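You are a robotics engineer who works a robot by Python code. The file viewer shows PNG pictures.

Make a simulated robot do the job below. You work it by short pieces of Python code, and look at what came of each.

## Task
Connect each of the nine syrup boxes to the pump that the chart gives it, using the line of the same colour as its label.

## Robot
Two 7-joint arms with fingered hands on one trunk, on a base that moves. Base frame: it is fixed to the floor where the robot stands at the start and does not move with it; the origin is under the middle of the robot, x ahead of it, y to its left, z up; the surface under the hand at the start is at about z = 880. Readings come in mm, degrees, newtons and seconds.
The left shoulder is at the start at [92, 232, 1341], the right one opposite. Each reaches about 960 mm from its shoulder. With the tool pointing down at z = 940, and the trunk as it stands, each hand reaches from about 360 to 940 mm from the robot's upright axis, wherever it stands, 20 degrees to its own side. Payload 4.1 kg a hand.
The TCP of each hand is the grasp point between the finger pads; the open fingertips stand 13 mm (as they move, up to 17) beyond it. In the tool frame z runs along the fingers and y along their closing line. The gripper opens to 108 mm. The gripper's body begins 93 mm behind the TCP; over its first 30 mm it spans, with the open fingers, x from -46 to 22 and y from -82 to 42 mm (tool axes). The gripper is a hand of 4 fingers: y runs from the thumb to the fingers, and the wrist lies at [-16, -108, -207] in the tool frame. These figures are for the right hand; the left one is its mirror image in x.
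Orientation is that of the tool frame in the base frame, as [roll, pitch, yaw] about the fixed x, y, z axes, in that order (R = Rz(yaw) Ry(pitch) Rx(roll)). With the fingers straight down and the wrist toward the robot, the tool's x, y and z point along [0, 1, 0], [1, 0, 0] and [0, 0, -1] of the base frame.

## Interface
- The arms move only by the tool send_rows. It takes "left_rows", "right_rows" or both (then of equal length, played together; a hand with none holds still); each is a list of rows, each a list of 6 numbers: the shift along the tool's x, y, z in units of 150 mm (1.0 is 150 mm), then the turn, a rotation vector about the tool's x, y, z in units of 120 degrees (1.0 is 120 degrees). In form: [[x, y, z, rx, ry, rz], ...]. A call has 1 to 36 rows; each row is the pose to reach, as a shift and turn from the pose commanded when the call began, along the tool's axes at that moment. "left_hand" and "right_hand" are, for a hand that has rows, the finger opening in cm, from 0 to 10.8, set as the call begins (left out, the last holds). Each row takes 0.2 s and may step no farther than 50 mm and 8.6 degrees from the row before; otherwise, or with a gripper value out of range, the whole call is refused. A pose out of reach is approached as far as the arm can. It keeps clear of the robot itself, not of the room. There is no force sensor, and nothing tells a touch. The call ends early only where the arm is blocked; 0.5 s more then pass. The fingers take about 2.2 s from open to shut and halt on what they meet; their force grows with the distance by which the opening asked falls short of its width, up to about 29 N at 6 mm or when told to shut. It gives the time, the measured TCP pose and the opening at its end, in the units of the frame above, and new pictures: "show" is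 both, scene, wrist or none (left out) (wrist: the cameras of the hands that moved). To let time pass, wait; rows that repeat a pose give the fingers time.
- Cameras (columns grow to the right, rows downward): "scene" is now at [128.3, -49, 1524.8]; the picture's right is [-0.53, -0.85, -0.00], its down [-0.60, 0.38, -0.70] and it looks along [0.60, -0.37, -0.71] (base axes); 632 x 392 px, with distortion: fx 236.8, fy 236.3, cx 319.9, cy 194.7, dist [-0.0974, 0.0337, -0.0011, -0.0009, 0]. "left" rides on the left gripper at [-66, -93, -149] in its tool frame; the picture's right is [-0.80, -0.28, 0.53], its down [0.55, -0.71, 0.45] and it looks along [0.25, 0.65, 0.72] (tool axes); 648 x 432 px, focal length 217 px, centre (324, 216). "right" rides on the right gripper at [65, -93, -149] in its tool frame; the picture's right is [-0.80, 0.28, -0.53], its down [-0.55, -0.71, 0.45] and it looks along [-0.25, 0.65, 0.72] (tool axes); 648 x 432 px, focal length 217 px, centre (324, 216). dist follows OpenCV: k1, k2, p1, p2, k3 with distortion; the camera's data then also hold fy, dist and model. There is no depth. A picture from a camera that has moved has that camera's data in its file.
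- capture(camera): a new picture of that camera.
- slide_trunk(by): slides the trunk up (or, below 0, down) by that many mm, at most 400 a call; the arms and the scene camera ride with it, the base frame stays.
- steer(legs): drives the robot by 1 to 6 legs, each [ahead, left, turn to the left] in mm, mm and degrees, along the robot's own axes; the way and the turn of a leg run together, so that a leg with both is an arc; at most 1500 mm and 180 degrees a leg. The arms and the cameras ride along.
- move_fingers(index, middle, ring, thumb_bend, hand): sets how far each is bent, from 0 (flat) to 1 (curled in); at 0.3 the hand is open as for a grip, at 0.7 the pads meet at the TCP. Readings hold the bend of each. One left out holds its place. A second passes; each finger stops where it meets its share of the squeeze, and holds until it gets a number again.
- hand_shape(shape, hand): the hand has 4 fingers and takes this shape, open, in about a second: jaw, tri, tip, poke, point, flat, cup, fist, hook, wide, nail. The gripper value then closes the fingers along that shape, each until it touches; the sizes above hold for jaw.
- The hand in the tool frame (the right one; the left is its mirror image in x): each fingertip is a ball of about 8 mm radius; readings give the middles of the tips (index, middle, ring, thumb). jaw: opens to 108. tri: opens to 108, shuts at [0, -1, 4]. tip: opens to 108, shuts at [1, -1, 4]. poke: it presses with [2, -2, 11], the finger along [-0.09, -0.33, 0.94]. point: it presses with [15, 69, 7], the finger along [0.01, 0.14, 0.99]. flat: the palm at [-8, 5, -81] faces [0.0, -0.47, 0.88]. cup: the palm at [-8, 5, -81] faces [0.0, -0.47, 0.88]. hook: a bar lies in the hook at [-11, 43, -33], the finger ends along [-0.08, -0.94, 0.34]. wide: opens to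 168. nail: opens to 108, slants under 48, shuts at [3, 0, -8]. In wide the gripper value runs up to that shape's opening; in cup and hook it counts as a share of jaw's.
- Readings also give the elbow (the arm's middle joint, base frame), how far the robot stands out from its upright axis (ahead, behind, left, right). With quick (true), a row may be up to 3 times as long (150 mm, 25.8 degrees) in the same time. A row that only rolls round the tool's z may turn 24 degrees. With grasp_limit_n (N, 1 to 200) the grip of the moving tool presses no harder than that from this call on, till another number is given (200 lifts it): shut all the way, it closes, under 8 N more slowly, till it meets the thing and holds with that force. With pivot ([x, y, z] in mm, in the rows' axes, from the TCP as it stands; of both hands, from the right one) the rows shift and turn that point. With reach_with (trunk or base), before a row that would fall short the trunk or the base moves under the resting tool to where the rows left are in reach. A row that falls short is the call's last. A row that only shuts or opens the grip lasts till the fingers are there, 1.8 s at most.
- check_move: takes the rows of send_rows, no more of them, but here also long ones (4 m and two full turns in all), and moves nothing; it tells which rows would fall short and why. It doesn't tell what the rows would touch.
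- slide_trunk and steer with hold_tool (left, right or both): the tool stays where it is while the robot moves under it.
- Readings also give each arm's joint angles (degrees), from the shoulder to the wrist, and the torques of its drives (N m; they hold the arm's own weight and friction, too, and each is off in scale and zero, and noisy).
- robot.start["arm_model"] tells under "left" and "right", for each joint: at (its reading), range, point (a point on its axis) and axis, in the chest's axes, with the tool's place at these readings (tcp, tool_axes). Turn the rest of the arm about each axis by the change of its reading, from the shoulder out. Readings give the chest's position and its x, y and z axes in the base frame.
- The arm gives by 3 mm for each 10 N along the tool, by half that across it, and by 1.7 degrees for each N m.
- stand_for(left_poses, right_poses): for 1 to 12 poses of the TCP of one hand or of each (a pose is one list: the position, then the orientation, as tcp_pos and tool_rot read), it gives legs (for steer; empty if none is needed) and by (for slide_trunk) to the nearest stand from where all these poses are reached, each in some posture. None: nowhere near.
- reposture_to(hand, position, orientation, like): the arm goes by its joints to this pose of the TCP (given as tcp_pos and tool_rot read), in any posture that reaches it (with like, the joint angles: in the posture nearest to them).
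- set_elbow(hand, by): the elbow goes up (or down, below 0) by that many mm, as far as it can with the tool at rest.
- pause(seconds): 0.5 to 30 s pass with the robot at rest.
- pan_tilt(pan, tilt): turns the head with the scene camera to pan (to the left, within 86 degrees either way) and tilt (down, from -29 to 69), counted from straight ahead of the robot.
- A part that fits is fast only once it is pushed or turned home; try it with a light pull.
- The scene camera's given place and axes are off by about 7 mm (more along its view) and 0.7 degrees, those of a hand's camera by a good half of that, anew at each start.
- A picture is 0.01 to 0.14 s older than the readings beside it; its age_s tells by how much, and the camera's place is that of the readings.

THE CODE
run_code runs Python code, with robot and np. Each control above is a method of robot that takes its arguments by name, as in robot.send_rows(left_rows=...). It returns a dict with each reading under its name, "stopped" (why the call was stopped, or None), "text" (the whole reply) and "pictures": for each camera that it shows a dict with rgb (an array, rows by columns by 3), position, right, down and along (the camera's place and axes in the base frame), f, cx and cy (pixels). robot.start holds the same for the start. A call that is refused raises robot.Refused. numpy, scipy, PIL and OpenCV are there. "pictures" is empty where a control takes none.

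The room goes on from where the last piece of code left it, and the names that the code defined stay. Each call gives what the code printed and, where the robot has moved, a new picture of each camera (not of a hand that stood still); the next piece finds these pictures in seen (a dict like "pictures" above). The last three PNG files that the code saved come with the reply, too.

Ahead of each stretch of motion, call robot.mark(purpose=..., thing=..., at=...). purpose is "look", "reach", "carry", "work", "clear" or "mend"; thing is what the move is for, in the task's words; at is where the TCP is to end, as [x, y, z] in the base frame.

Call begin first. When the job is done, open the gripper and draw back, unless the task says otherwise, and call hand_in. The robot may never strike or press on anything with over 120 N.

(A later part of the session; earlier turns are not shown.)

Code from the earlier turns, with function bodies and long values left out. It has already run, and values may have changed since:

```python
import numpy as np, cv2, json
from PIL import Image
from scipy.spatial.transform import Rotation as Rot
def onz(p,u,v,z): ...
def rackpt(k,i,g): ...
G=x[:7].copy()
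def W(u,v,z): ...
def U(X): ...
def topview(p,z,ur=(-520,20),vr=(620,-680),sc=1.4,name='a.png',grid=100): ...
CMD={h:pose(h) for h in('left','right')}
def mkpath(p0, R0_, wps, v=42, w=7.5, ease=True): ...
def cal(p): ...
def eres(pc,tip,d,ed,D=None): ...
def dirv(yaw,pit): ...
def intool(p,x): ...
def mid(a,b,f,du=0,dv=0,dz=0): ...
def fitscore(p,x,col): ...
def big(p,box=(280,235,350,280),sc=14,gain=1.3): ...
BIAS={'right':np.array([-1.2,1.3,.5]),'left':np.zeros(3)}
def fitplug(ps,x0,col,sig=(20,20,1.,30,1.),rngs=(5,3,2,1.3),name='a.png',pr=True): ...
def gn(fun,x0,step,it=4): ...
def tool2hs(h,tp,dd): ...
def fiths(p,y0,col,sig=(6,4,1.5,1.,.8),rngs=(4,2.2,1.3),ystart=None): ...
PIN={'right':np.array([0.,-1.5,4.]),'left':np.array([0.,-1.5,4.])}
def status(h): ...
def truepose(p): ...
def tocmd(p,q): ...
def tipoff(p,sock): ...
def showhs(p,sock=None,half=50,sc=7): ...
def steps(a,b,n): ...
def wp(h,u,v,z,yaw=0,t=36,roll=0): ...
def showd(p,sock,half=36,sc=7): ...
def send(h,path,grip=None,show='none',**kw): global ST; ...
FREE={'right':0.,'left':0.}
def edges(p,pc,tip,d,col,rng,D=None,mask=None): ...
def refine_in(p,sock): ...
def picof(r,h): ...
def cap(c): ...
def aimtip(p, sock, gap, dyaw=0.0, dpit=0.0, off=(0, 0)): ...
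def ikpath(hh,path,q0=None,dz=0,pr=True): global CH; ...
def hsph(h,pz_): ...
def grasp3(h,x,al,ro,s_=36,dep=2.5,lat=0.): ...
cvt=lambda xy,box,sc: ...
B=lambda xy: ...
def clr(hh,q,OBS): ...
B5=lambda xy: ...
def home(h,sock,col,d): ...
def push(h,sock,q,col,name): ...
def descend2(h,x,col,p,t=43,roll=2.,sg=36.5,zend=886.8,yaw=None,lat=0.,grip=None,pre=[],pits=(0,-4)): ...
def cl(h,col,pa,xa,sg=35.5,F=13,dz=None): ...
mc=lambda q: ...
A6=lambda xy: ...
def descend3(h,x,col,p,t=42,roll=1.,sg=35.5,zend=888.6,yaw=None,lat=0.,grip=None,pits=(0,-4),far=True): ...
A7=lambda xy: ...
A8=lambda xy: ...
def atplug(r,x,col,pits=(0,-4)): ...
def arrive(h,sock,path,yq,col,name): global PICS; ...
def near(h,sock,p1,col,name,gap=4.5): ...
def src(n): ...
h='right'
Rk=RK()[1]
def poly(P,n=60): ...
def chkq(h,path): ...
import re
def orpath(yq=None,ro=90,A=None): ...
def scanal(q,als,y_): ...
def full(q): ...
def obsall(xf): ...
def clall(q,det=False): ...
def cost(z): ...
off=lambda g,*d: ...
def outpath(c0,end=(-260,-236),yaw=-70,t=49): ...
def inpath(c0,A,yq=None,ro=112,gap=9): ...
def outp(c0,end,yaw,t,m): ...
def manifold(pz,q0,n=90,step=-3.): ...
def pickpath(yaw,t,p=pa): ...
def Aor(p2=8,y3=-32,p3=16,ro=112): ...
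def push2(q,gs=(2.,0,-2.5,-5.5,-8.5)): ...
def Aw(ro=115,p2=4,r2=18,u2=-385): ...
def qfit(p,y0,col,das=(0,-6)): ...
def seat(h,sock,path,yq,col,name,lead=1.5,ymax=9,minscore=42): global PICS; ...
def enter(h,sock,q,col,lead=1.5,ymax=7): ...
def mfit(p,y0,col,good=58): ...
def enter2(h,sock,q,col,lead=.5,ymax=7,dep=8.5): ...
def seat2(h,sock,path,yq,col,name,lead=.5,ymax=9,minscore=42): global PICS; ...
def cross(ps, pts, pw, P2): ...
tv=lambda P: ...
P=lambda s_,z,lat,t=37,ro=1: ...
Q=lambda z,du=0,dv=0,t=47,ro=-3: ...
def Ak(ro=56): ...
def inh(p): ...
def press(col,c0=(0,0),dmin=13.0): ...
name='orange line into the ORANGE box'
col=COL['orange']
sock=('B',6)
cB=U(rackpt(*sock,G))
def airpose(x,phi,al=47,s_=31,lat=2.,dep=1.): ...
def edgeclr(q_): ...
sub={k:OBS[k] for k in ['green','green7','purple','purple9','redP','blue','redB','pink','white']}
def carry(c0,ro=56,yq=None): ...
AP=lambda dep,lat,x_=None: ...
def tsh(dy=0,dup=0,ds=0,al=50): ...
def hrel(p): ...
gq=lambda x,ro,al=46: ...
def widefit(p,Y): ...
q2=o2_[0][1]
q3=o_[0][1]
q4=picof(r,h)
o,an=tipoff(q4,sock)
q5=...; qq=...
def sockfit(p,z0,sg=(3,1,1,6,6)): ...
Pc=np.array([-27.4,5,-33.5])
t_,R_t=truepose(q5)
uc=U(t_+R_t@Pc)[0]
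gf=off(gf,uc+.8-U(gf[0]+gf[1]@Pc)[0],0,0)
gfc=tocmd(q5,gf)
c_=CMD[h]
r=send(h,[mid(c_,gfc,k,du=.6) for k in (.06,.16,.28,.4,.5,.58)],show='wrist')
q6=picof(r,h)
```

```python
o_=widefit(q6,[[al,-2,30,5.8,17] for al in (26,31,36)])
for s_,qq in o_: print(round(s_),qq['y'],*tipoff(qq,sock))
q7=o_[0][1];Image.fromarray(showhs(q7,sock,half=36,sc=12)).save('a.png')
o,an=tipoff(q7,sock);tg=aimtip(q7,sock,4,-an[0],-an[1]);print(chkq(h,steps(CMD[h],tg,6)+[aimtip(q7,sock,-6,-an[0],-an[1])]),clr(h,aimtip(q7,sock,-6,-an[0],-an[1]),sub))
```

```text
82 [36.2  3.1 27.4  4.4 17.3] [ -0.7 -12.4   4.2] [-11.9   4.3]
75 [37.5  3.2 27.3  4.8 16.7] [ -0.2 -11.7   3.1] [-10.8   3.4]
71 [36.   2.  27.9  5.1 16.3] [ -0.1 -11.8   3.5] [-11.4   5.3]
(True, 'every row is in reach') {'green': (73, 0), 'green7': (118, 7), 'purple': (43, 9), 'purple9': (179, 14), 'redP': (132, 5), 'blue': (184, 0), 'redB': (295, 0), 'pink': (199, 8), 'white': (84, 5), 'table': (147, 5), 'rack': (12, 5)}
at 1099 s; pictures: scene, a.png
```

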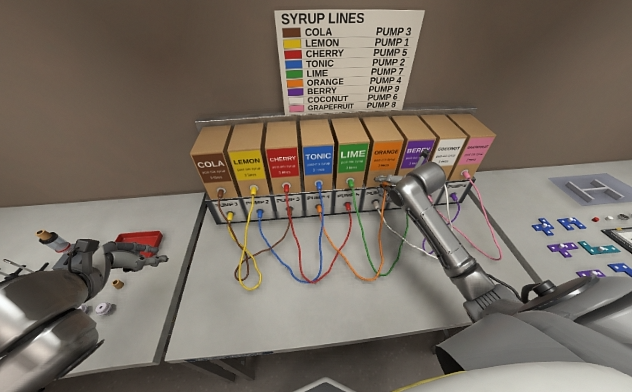

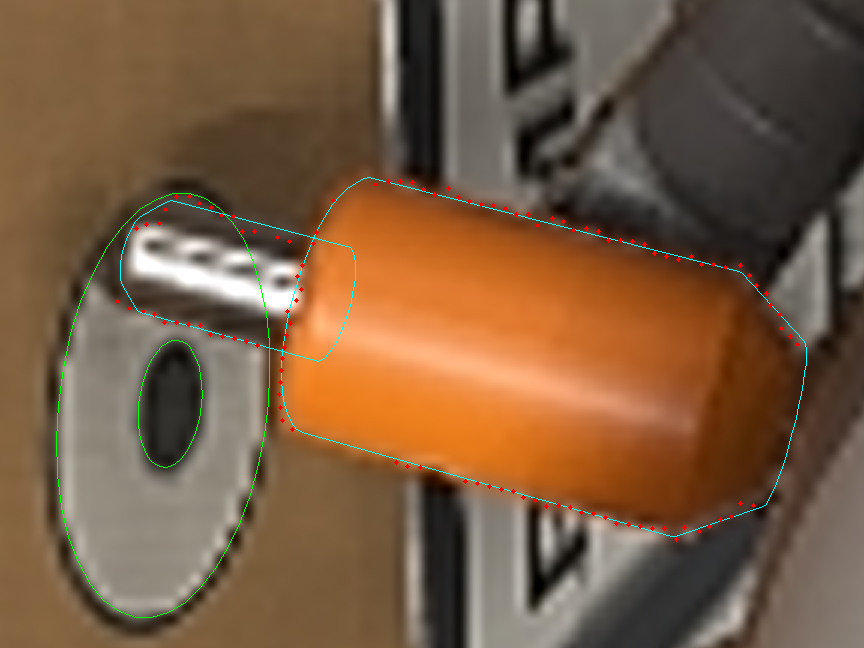

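```python
r=robot.move_fingers(thumb_bend=.67,hand=h);ST=r;print(r['right_bend'],r['right_fingertips'])
ay,ap=-an[0]+.5,-an[1]-1
rows=[aimtip(q7,sock,3,0,0,o[1:]),aimtip(q7,sock,5,ay*.15,ap*.15,o[1:]*.9)]+[aimtip(q7,sock,5.5,ay*k,ap*k,o[1:]*(1-k)) for k in (.35,.6,.82,1)]+[aimtip(q7,sock,4,ay,ap)]
r=send(h,rows,show='wrist');q8=picof(r,h);refine_in(q8,sock)
o_=widefit(q8,[q7['y'],q7['y']+[-5,-3,1,1,1],q7['y']+[-9,-4,2,1,1]]);q8=o_[0][1]
for s_,qq in o_: print(round(s_),qq['y'],*tipoff(qq,sock))
Image.fromarray(showhs(q8,sock,half=36,sc=12)).save('a.png')
```

```text
[0.64, 0.93, 0.77, 0.67] [[1.1, 15.4, 4.8], [-9.2, -4.6, -50.7], [-27.7, -7.5, -14.4], [-0.2, -13.4, 3.6]]
r 7 rows err [-0.6 -1.4  4.6] open 13.4 q [  7  38   2 110  38 -81 143]
111 [27.7 -2.6 30.5  4.6 17.4] [-4.4 -2.   6.6] [-3.4  8.4]
109 [27.5 -2.9 30.8  5.1 16.8] [-4.1 -1.7  6.1] [-3.4  8.9]
85 [31.2 -1.5 30.   6.4 14.8] [-3.4  0.3  2.2] [-1.1  5.6]
at 1102 s; pictures: scene, right, a.png
```

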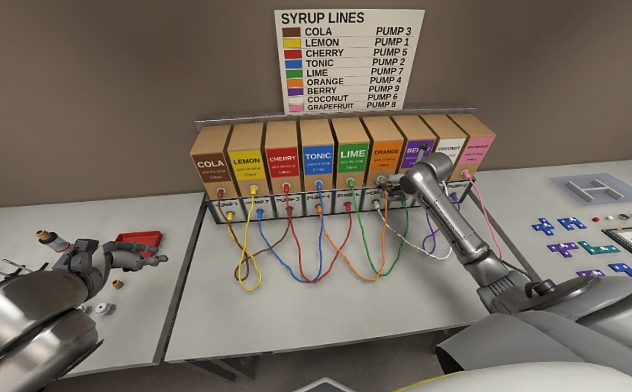

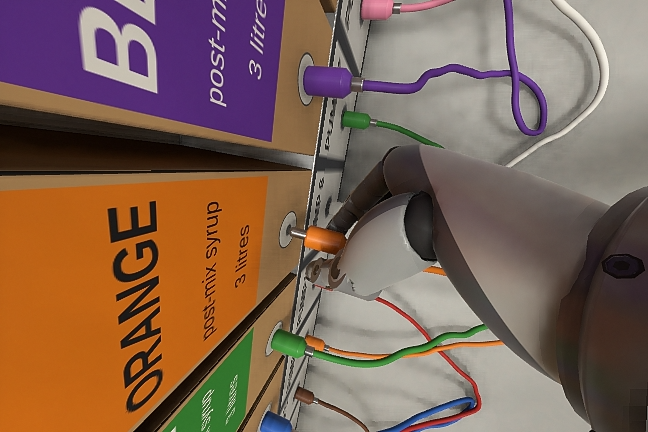

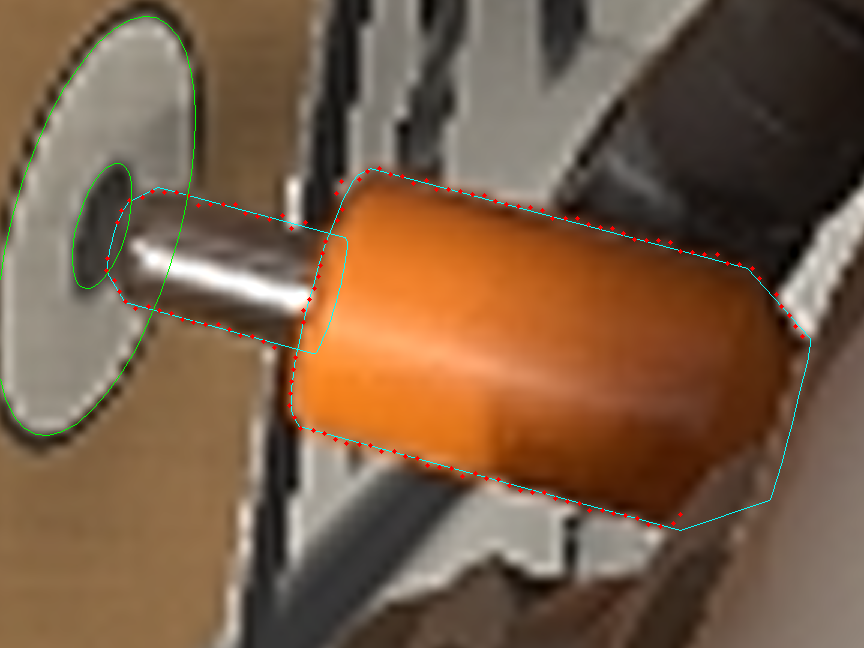

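```python
q8['y']=(o_[0][1]['y']+o_[1][1]['y'])/2;o,an=tipoff(q8,sock);ay,ap=-an[0]*.8,-an[1]*.85
tg=aimtip(q8,sock,-7,ay,ap);S_=hsph(h,tg);print(chkq(h,steps(CMD[h],tg,4)),'camera to box',round(-S_[18][0][0]-S_[18][1]),clr(h,tg,sub))
r=send(h,[aimtip(q8,sock,4.5,ay*.5,ap*.5,o[1:]*.45),aimtip(q8,sock,4,ay,ap),aimtip(q8,sock,2.5,ay,ap)],show='wrist');q9=picof(r,h);refine_in(q9,sock)
qq=dict(q9);fiths(qq,q8['y'],col,[4,3,2,.7,1.2],rngs=(3,2,1.3));q9['y']=qq['y'];o,an=tipoff(q9,sock);print(qq['y'],round(qq['score']),o,an)
Image.fromarray(showhs(qq,sock,half=36,sc=12)).save('a.png')
```

```text
(True, 'every row is in reach') camera to box 7 {'green': (73, 0), 'green7': (117, 7), 'purple': (42, 9), 'purple9': (183, 14), 'redP': (130, 5), 'blue': (184, 0), 'redB': (295, 0), 'pink': (199, 8), 'white': (82, 5), 'table': (144, 5), 'rack': (7, 18)}
r 3 rows err [ 1.3 -1.8  2.1] open 13.4 q [ 11  40   2 107  45 -88 142]
[27.9 -3.  30.4  4.6 17.2] 106 [-2.3  1.  -1.3] [0.1 1.2]
at 1103 s; pictures: scene, right, a.png
```

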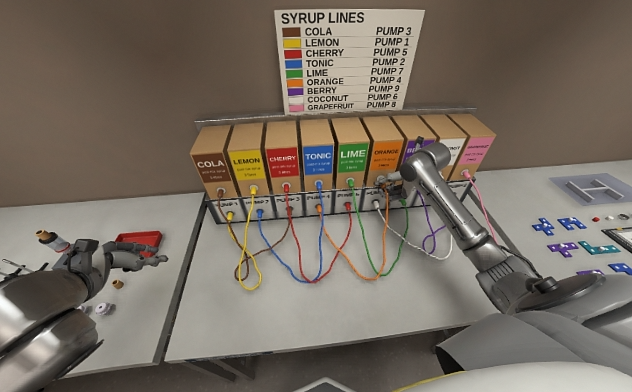

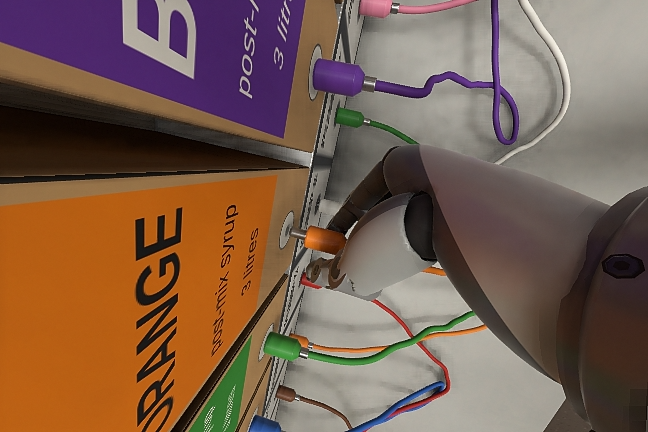

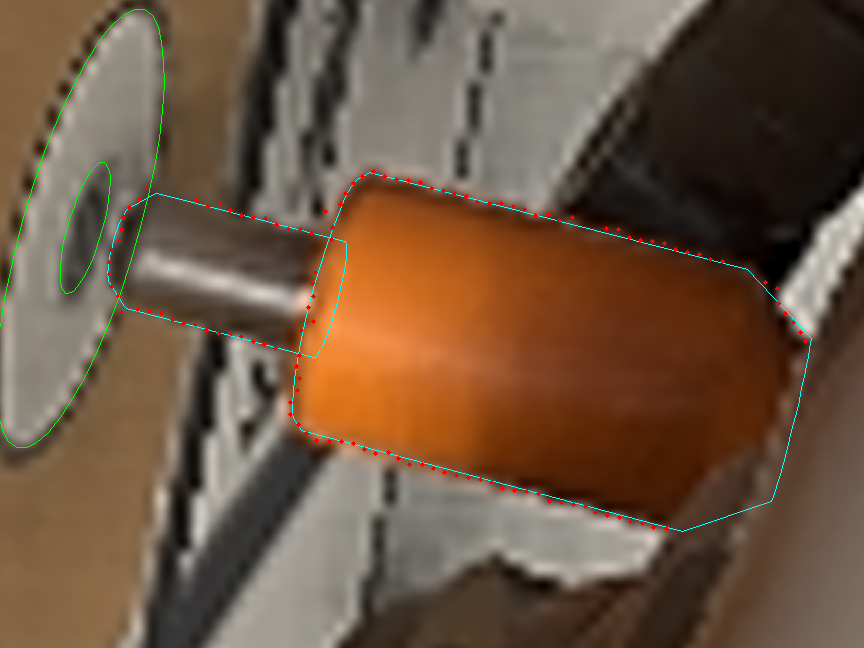

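```python
f=lambda g:aimtip(q9,sock,g,0,0,(o[1]*.1,o[2]*.1))
r=send(h,[f(1.8),f(.5),f(-1.2),f(-3),f(-5),f(-6.8)],show='wrist');qa=picof(r,h);refine_in(qa,sock)
z=sockfit(qa,[5,0,0,0,1],sg=(4,.7,.7,4,4));yy,e=inh(qa)
Image.fromarray(showd(qa,sock,half=36,sc=12)).save('a.png')
```

```text
r 6 rows err [ 0.1 -0.3  0.5] open 13.4 q [ 12  40   1 105  46 -88 141]
depth [3.6 0.7 0.3 0.4 3.3] sd [0.2 0.3 0.6 0.5 1.4] score 67
in hand [26.9 -4.9 28.3  3.7 18.2] pinch centre rel socket [-23.6  17.   -9.2] apart 28.9
at 1105 s; pictures: scene, right, a.png
```

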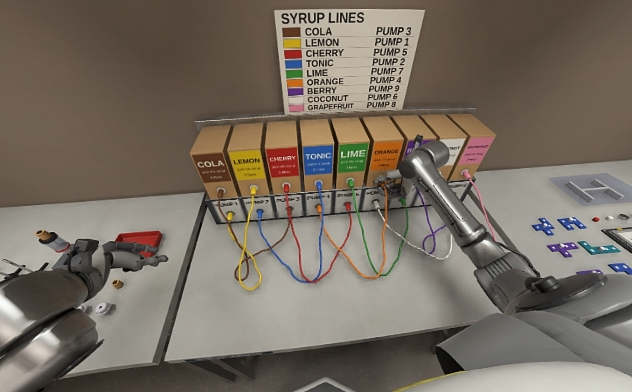

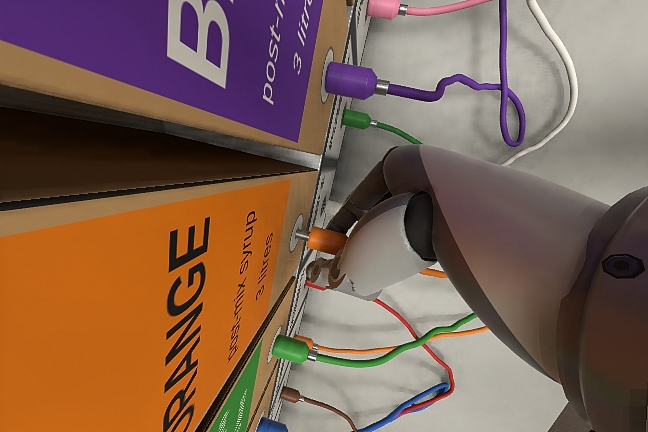

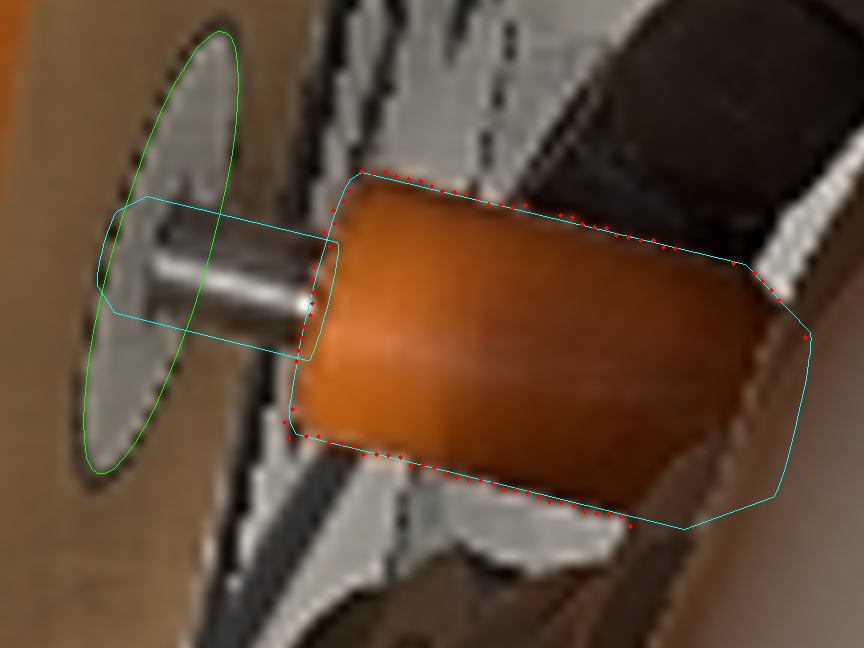

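```python
Pc=np.array([-28,6,-29.])
def swing(c,dal,dy=0,du=0,dbe=0):
    # turn the hand nose-up about the ring contact, shift along its y
    piv=c[0]+c[1]@Pc;ya=c[1][:,1]-Rk[:,0]*(c[1][:,1]@Rk[:,0]);ya/=np.linalg.norm(ya);ua=np.cross(Rk[:,0],ya)
    Rr=Rot.from_rotvec(ya*np.radians(dal)).as_matrix()
    return (piv+Rr@(c[0]-piv)+ya*dy+Rk[:,0]*du,Rr@c[1])
c_=CMD[h];t_,R_t=truepose(qa);tp,dd=qa['dz'][1]
for da in (8,16,24):
    g_=swing((t_,R_t),da,7,.5);print(da,tool2hs(h,g_[1].T@(tp-g_[0]),g_[1].T@dd),chkq(h,steps(c_,swing(c_,da,7,.5),4))[0])
robot.mark(purpose='mend',thing=name,at=list(map(float,swing(c_,24,7,.5)[0])))
r=robot.move_fingers(thumb_bend=.56,hand=h);ST=r
r=send(h,[swing(c_,0,1.5,.1),swing(c_,.5,3.5,.2),swing(c_,2.5,5,.3),swing(c_,5,6,.4),swing(c_,8,6.5,.5)],show='wrist');qb=picof(r,h);refine_in(qb,sock)
z=sockfit(qb,[3.6,0,0,0,2],sg=(4,.9,.9,6,6));yy,e=inh(qb)
Image.fromarray(showd(qb,sock,half=36,sc=12)).save('a.png')
```

```text
8 [34.9 -4.9 25.6 -3.5 12.5] True
16 [42.9 -4.8 24.5 -3.6  6.5] True
24 [50.9 -4.7 24.2 -3.5  0.4] True
r 5 rows err [-0.4 -2.4  0.9] open 27.2 q [  9  38   2 108  38 -84 146]
depth [ 1.7 -0.7 -0.4  1.5  6.2] sd [0.3 0.4 0.7 0.6 1.6] score 69
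in hand [34.2 -8.1 24.   0.4 12. ] pinch centre rel socket [-21.8  12.4  -4.6] apart 42.5
at 1107 s; pictures: scene, right, a.png
```

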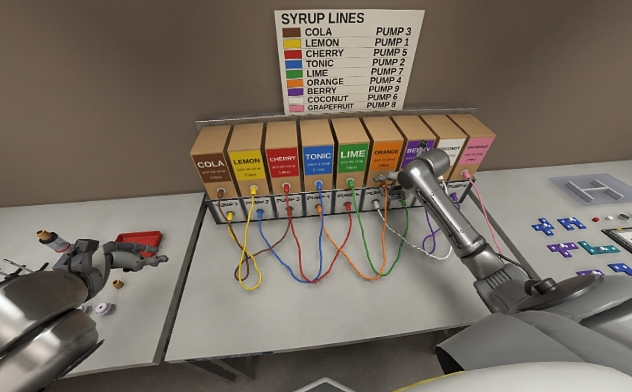

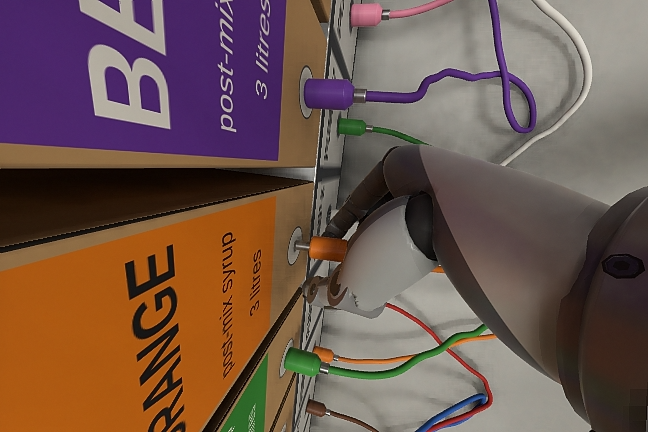

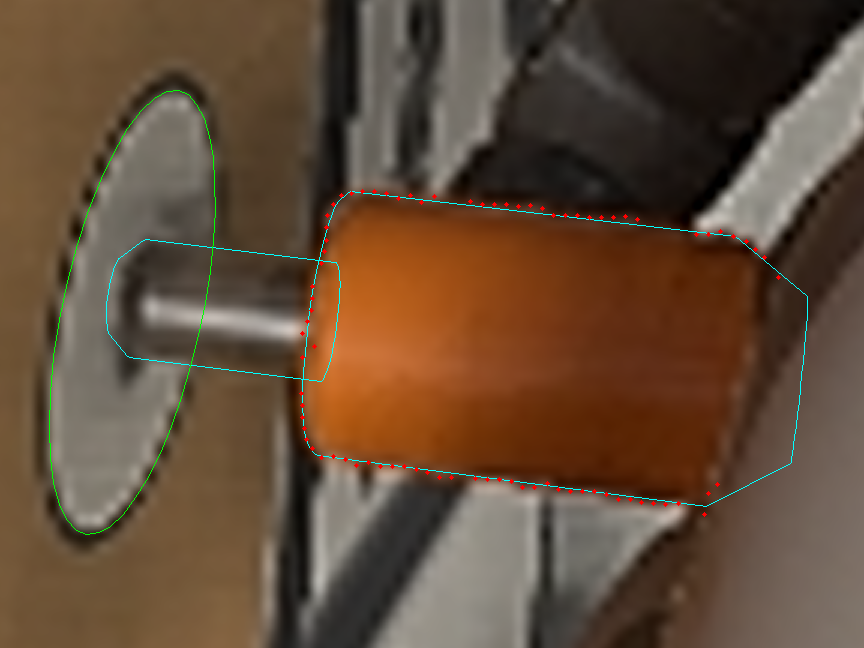

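```python
c_=CMD[h]
r=send(h,[swing(c_,0,0,.8),swing(c_,1.5,0,1.3),swing(c_,3.5,0,1.5),swing(c_,5.8,0,1.7),swing(c_,8,0,1.8)],show='wrist');qb=picof(r,h);refine_in(qb,sock)
z=sockfit(qb,[2.5,0,0,0,5],sg=(4,1.2,1.2,6,6));yy,e=inh(qb)
Image.fromarray(showd(qb,sock,half=36,sc=12)).save('a.png')
```

```text
r 5 rows err [-1.  -0.7  2.1] open 27.2 q [  7  35   2 110  30 -81 152]
depth [ 2.8 -0.3 -0.2 -1.7 10.2] sd [0.5 1.  1.2 2.  2.7] score 8
in hand [37.4 -9.9 23.   1.1  4.8] pinch centre rel socket [-19.3   8.4  -0.9] apart 42.5
at 1108 s; pictures: scene, right, a.png
```

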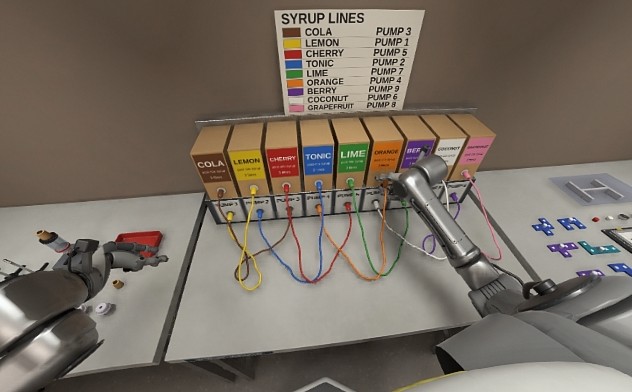

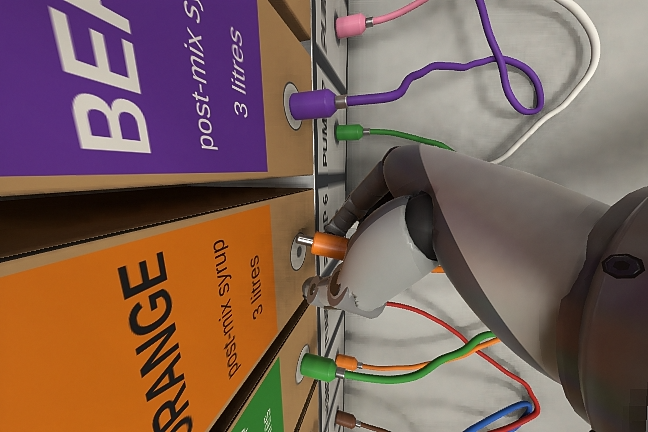

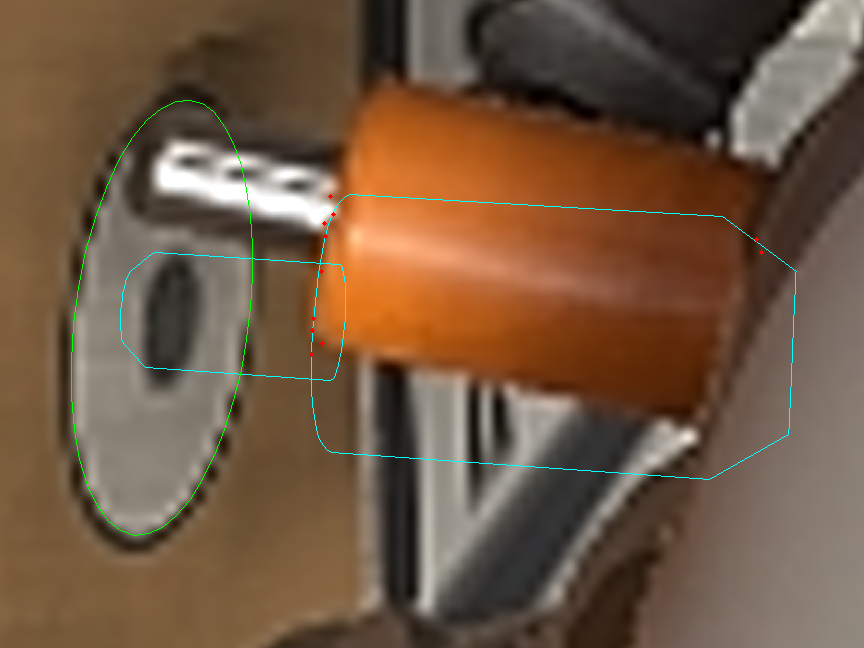

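```python
def layp(c0,X=(-330,-195),hd=-42,tl=20):
    return mkpath(*c0,[off(c0,-14,0,0),wp(h,-170,-132,1030,-10,34,42),wp(h,-285,-175,955,hd*.75,tl+6,16),wp(h,*X,900.5,hd,tl,2)],v=34,w=6)
for X,hd,tl in (((-330,-195),-42,20),((-330,-205),-40,24),((-330,-195),-34,22)):
    p2=layp(CMD[h],X,hd,tl);p3_=mkpath(*p2[-1],[wp(h,*X,893,hd,47,-3)],v=10,w=6);print(X,hd,len(p2),chkq(h,p2+p3_),min(mc(q_) for q_ in p2[:-4]));o2=ikpath(h,p2+p3_);print(o2[len(p2)-1][2])
```

```text
(-330, -195) -42 15 (True, 'every row is in reach') 23
max err 0 bad rows [] min margin 3 last [-15, -14, 9, 97, -70, -84, 156]
[0, -20, 30, 106, -57, -93, 118]
(-330, -205) -40 15 (True, 'every row is in reach') 23
max err 0 bad rows [] min margin 5 last [-16, -13, 9, 98, -69, -82, 155]
[-4, -18, 26, 107, -56, -90, 121]
(-330, -195) -34 15 (True, 'every row is in reach') 22
max err 0 bad rows [] min margin 6 last [-20, -11, 5, 100, -69, -79, 154]
[-7, -17, 21, 109, -53, -91, 117]
at 1108 s; pictures: scene
```

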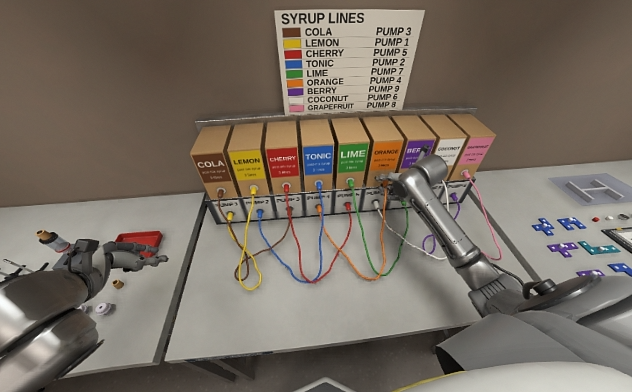

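```python
p2=layp(CMD[h],(-328,-203),-40,22)
robot.mark(purpose='mend',thing='orange line, free plug: set it down to pinch it anew',at=list(map(float,p2[-1][0])))
r=robot.move_fingers(thumb_bend=.70,hand=h);ST=r;print(r['right_bend'],r['right_fingertips'])
r=send(h,p2,show='both');pw=picof(r,h);ps=r['pictures']['scene'];ps['cam']='scene';print(r['right_fingertips'])
Image.fromarray(big(pw,(230,170,470,350),5,1.2)).save('a.png');topview(cal(ps),886,ur=(-470,20),vr=(200,-580),sc=1.5,name='b.png')
```

```text
[0.64, 0.93, 0.77, 0.69] [[1.1, 15.4, 4.8], [-9.2, -4.6, -50.7], [-27.7, -7.5, -14.4], [0.8, -9.7, 4.2]]
r 15 rows err [-0.3  0.8  1.6] open 9.3 q [ -13    9   -4  111  -30 -115  145]
[[1.1, 15.4, 4.8], [-9.2, -4.6, -50.7], [-27.7, -7.5, -14.4], [-0.3, -8.6, 3.3]]
at 1113 s; pictures: scene, right, a.png, b.png
```

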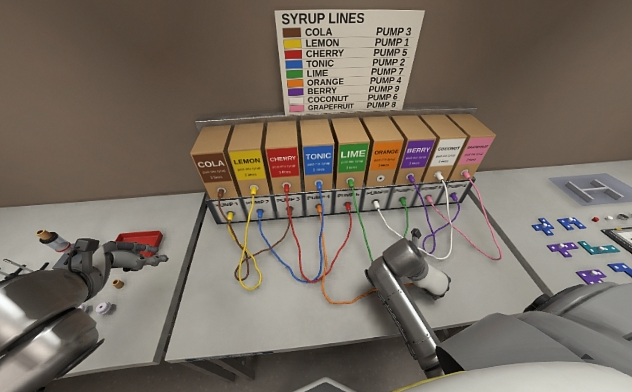

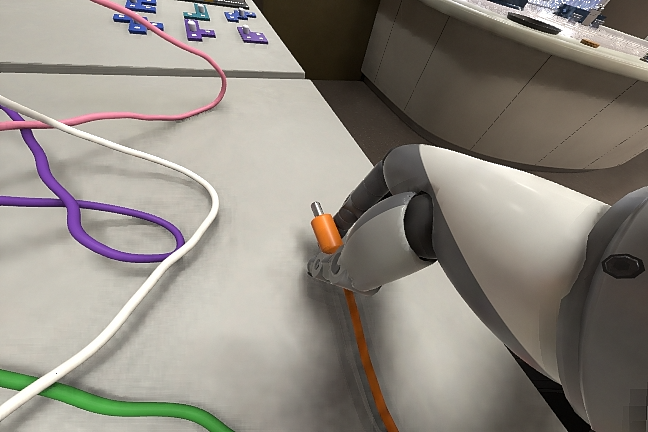

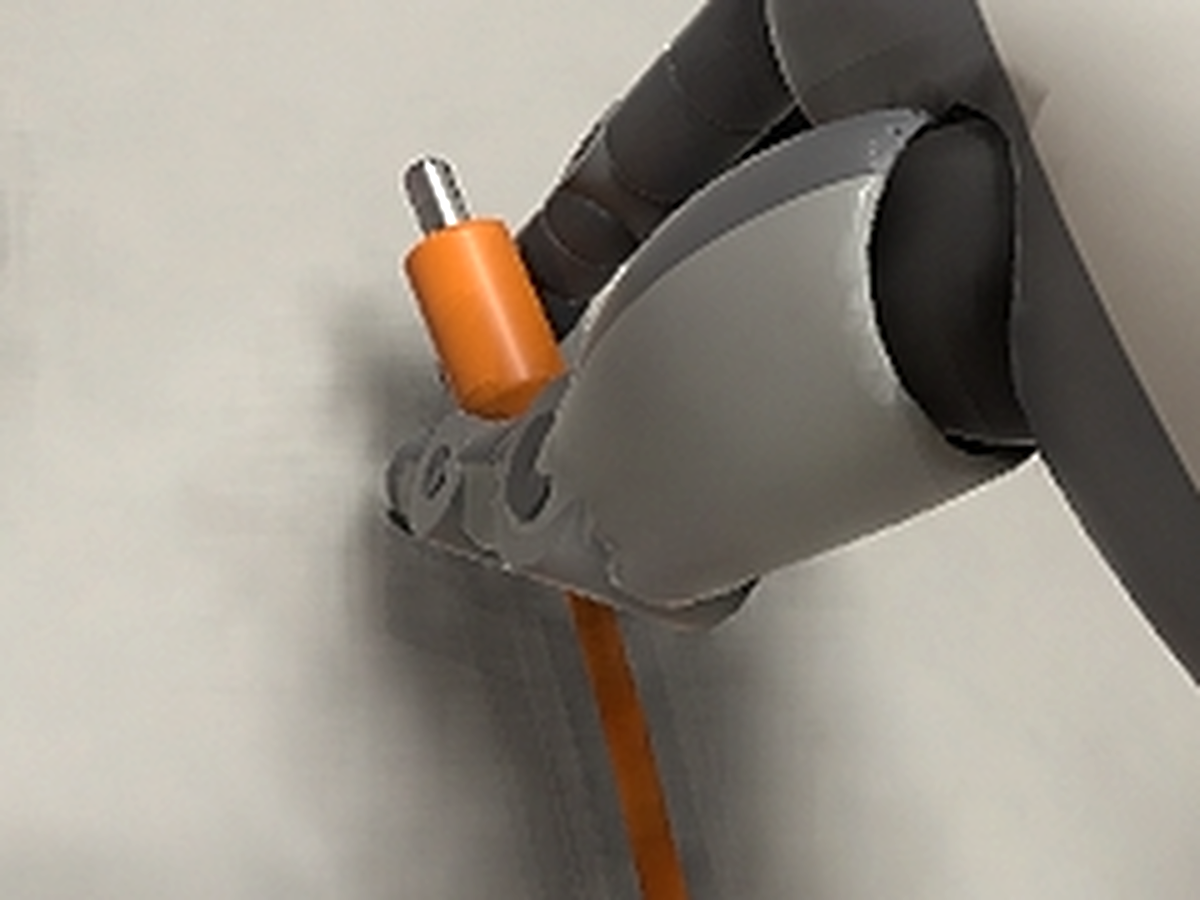

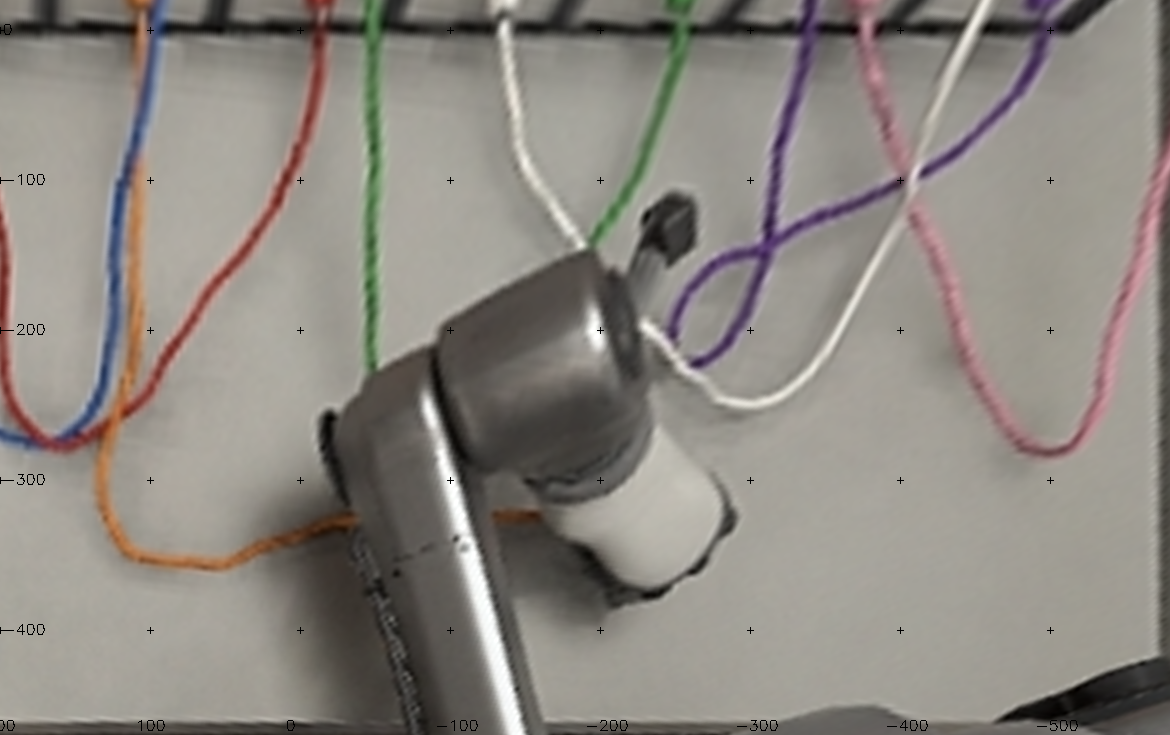

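```python
best=[]
for zz in (905,915,925):
    X0=U(onz(cal(pw),*cvt((432,160),(230,170),5),zz+3));X1=U(onz(cal(pw),*cvt((505,400),(230,170),5),zz))
    xx=fitplug([pw],np.r_[X0,np.degrees(np.arctan2(*(X0-X1)[[1,0]])),4],col,sig=(20,20,15,30,15),name=None,pr=False);best.append((fitscore(pw,xx,col),xx))
best.sort(key=lambda a:-a[0]);print([(round(a),b.round(0)) for a,b in best]);xo=best[0][1];print(tool2hs(h,*intool(pw,xo)))
c_=CMD[h];up_=wp(h,-328,-203,935,-45,30,0)
for X,hd in (((-325,-215),-88),((-325,-215),-80),((-325,-240),-85),((-325,-270),-88),((-325,-300),-90),((-325,-215),-72)):
    for t_ in (44,47):
        pp=mkpath(*c_,[up_,wp(h,*X,925,hd,t_,-2.5),wp(h,*X,889,hd,t_,-2.5)],v=40,w=8);ok=chkq(h,pp);o2=ikpath(h,pp,pr=False);print(X,hd,t_,ok[0],re.findall(r'row \d+: .*?degrees',ok[1])[:1],round(o2[-1][0]),o2[-1][2])
```

```text
[(81, array([-332., -242.,  925.,  -88.,   13.])), (80, array([-332., -241.,  925.,  -88.,   13.])), (77, array([-333., -242.,  924.,  -88.,   14.]))]
[ 1.3 45.2 41.9  2.1 14.3]
(-325, -215) -88 44 False ["row 7: the arm would meet the robot's body; short by 3.0 mm and 7.0 degrees"] 0 [28, -21, 66, 76, -86, -95, 169]
(-325, -215) -88 47 False ["row 7: the arm would meet the robot's body; short by 3.0 mm and 5.0 degrees"] 15 [26, -21, 64, 75, -87, -96, 170]
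(-325, -215) -80 44 True [] 4 [19, -21, 53, 80, -81, -95, 165]
(-325, -215) -80 47 False ["row 9: the arm would meet the robot's body; short by 10.0 mm and 0.0 degrees"] 1 [18, -21, 51, 79, -82, -95, 169]
(-325, -240) -85 44 True [] 0 [25, -19, 64, 78, -85, -93, 166]
(-325, -240) -85 47 False ["row 10: the arm would meet the robot's body; short by 7.0 mm and 0.0 degrees"] 0 [23, -19, 61, 76, -85, -94, 169]
(-325, -270) -88 44 True [] 0 [28, -16, 70, 75, -86, -91, 165]
(-325, -270) -88 47 True [] 0 [26, -16, 67, 74, -86, -92, 169]
(-325, -300) -90 44 True [] 0 [30, -12, 74, 73, -86, -90, 165]
(-325, -300) -90 47 True [] 0 [28, -12, 71, 72, -86, -91, 168]
(-325, -215) -72 44 True [] 1 [11, -21, 43, 84, -78, -94, 162]
(-325, -215) -72 47 True [] 0 [10, -21, 40, 83, -79, -94, 165]
at 1113 s; pictures: scene
```

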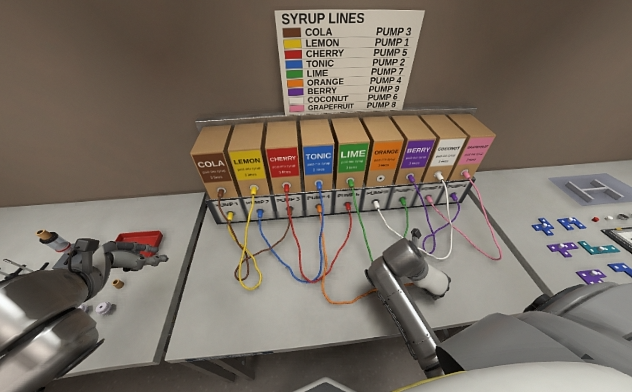

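```python
ps=cap('scene');pr=cap('right')
Image.fromarray(cv2.resize(ps['rgb'],None,fx=2,fy=2,interpolation=cv2.INTER_CUBIC)).save('a.png')
Image.fromarray(cv2.resize(pr['rgb'],None,fx=2,fy=2,interpolation=cv2.INTER_CUBIC)).save('b.png')
topview(ps,886,ur=(-520,20),vr=(250,-560),sc=1.6,name='c.png')
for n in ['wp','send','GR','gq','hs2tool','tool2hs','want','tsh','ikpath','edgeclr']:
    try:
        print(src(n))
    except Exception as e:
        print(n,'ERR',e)
print(PIN,BIAS,FREE)
status('right')
```

```text
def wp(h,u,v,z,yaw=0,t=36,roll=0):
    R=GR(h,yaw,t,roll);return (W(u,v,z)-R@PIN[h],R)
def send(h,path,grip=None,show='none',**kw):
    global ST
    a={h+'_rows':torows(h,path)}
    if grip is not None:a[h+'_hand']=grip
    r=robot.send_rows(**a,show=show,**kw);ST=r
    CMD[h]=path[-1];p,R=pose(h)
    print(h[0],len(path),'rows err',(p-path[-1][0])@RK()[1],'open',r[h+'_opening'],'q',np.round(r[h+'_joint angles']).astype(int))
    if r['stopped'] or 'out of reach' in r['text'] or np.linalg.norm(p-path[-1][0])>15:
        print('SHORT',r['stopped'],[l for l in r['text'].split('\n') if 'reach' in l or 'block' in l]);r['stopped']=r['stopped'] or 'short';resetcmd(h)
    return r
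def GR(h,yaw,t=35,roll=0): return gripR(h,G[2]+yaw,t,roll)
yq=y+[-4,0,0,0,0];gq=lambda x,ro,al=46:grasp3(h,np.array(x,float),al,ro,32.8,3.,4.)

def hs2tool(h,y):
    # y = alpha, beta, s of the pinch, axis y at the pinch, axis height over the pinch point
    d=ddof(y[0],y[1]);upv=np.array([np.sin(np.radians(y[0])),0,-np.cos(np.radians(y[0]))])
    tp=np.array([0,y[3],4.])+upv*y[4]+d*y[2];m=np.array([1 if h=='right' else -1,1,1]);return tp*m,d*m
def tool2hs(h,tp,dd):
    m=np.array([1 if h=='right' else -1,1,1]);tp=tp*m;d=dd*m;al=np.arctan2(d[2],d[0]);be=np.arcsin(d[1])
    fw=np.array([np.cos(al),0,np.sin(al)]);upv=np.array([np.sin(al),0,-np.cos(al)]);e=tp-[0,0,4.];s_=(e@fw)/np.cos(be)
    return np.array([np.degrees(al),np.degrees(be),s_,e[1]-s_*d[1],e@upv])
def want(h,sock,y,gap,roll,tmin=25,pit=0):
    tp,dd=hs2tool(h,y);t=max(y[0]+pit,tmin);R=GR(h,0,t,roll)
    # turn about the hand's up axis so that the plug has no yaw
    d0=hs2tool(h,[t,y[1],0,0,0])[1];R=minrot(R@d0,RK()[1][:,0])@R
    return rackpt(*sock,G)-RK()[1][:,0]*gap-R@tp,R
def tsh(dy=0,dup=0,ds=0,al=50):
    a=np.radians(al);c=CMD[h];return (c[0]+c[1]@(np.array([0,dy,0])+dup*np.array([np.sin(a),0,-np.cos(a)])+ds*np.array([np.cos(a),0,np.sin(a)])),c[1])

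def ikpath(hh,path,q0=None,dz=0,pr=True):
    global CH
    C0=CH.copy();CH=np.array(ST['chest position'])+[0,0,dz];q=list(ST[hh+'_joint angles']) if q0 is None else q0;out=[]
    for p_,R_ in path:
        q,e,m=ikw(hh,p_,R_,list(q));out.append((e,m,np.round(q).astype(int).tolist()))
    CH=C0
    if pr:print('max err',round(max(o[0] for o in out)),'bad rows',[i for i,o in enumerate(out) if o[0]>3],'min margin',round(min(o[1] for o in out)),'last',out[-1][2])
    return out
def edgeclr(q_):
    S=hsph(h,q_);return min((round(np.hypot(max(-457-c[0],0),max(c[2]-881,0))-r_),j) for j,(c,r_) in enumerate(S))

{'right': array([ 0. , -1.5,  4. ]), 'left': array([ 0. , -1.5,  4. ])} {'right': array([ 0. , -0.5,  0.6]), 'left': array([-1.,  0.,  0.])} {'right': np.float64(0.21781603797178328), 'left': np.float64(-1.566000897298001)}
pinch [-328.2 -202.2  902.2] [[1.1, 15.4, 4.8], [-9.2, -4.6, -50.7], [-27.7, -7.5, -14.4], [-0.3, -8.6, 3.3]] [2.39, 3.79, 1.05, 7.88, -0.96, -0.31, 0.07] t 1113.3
at 1113 s; pictures: a.png, b.png, c.png
```

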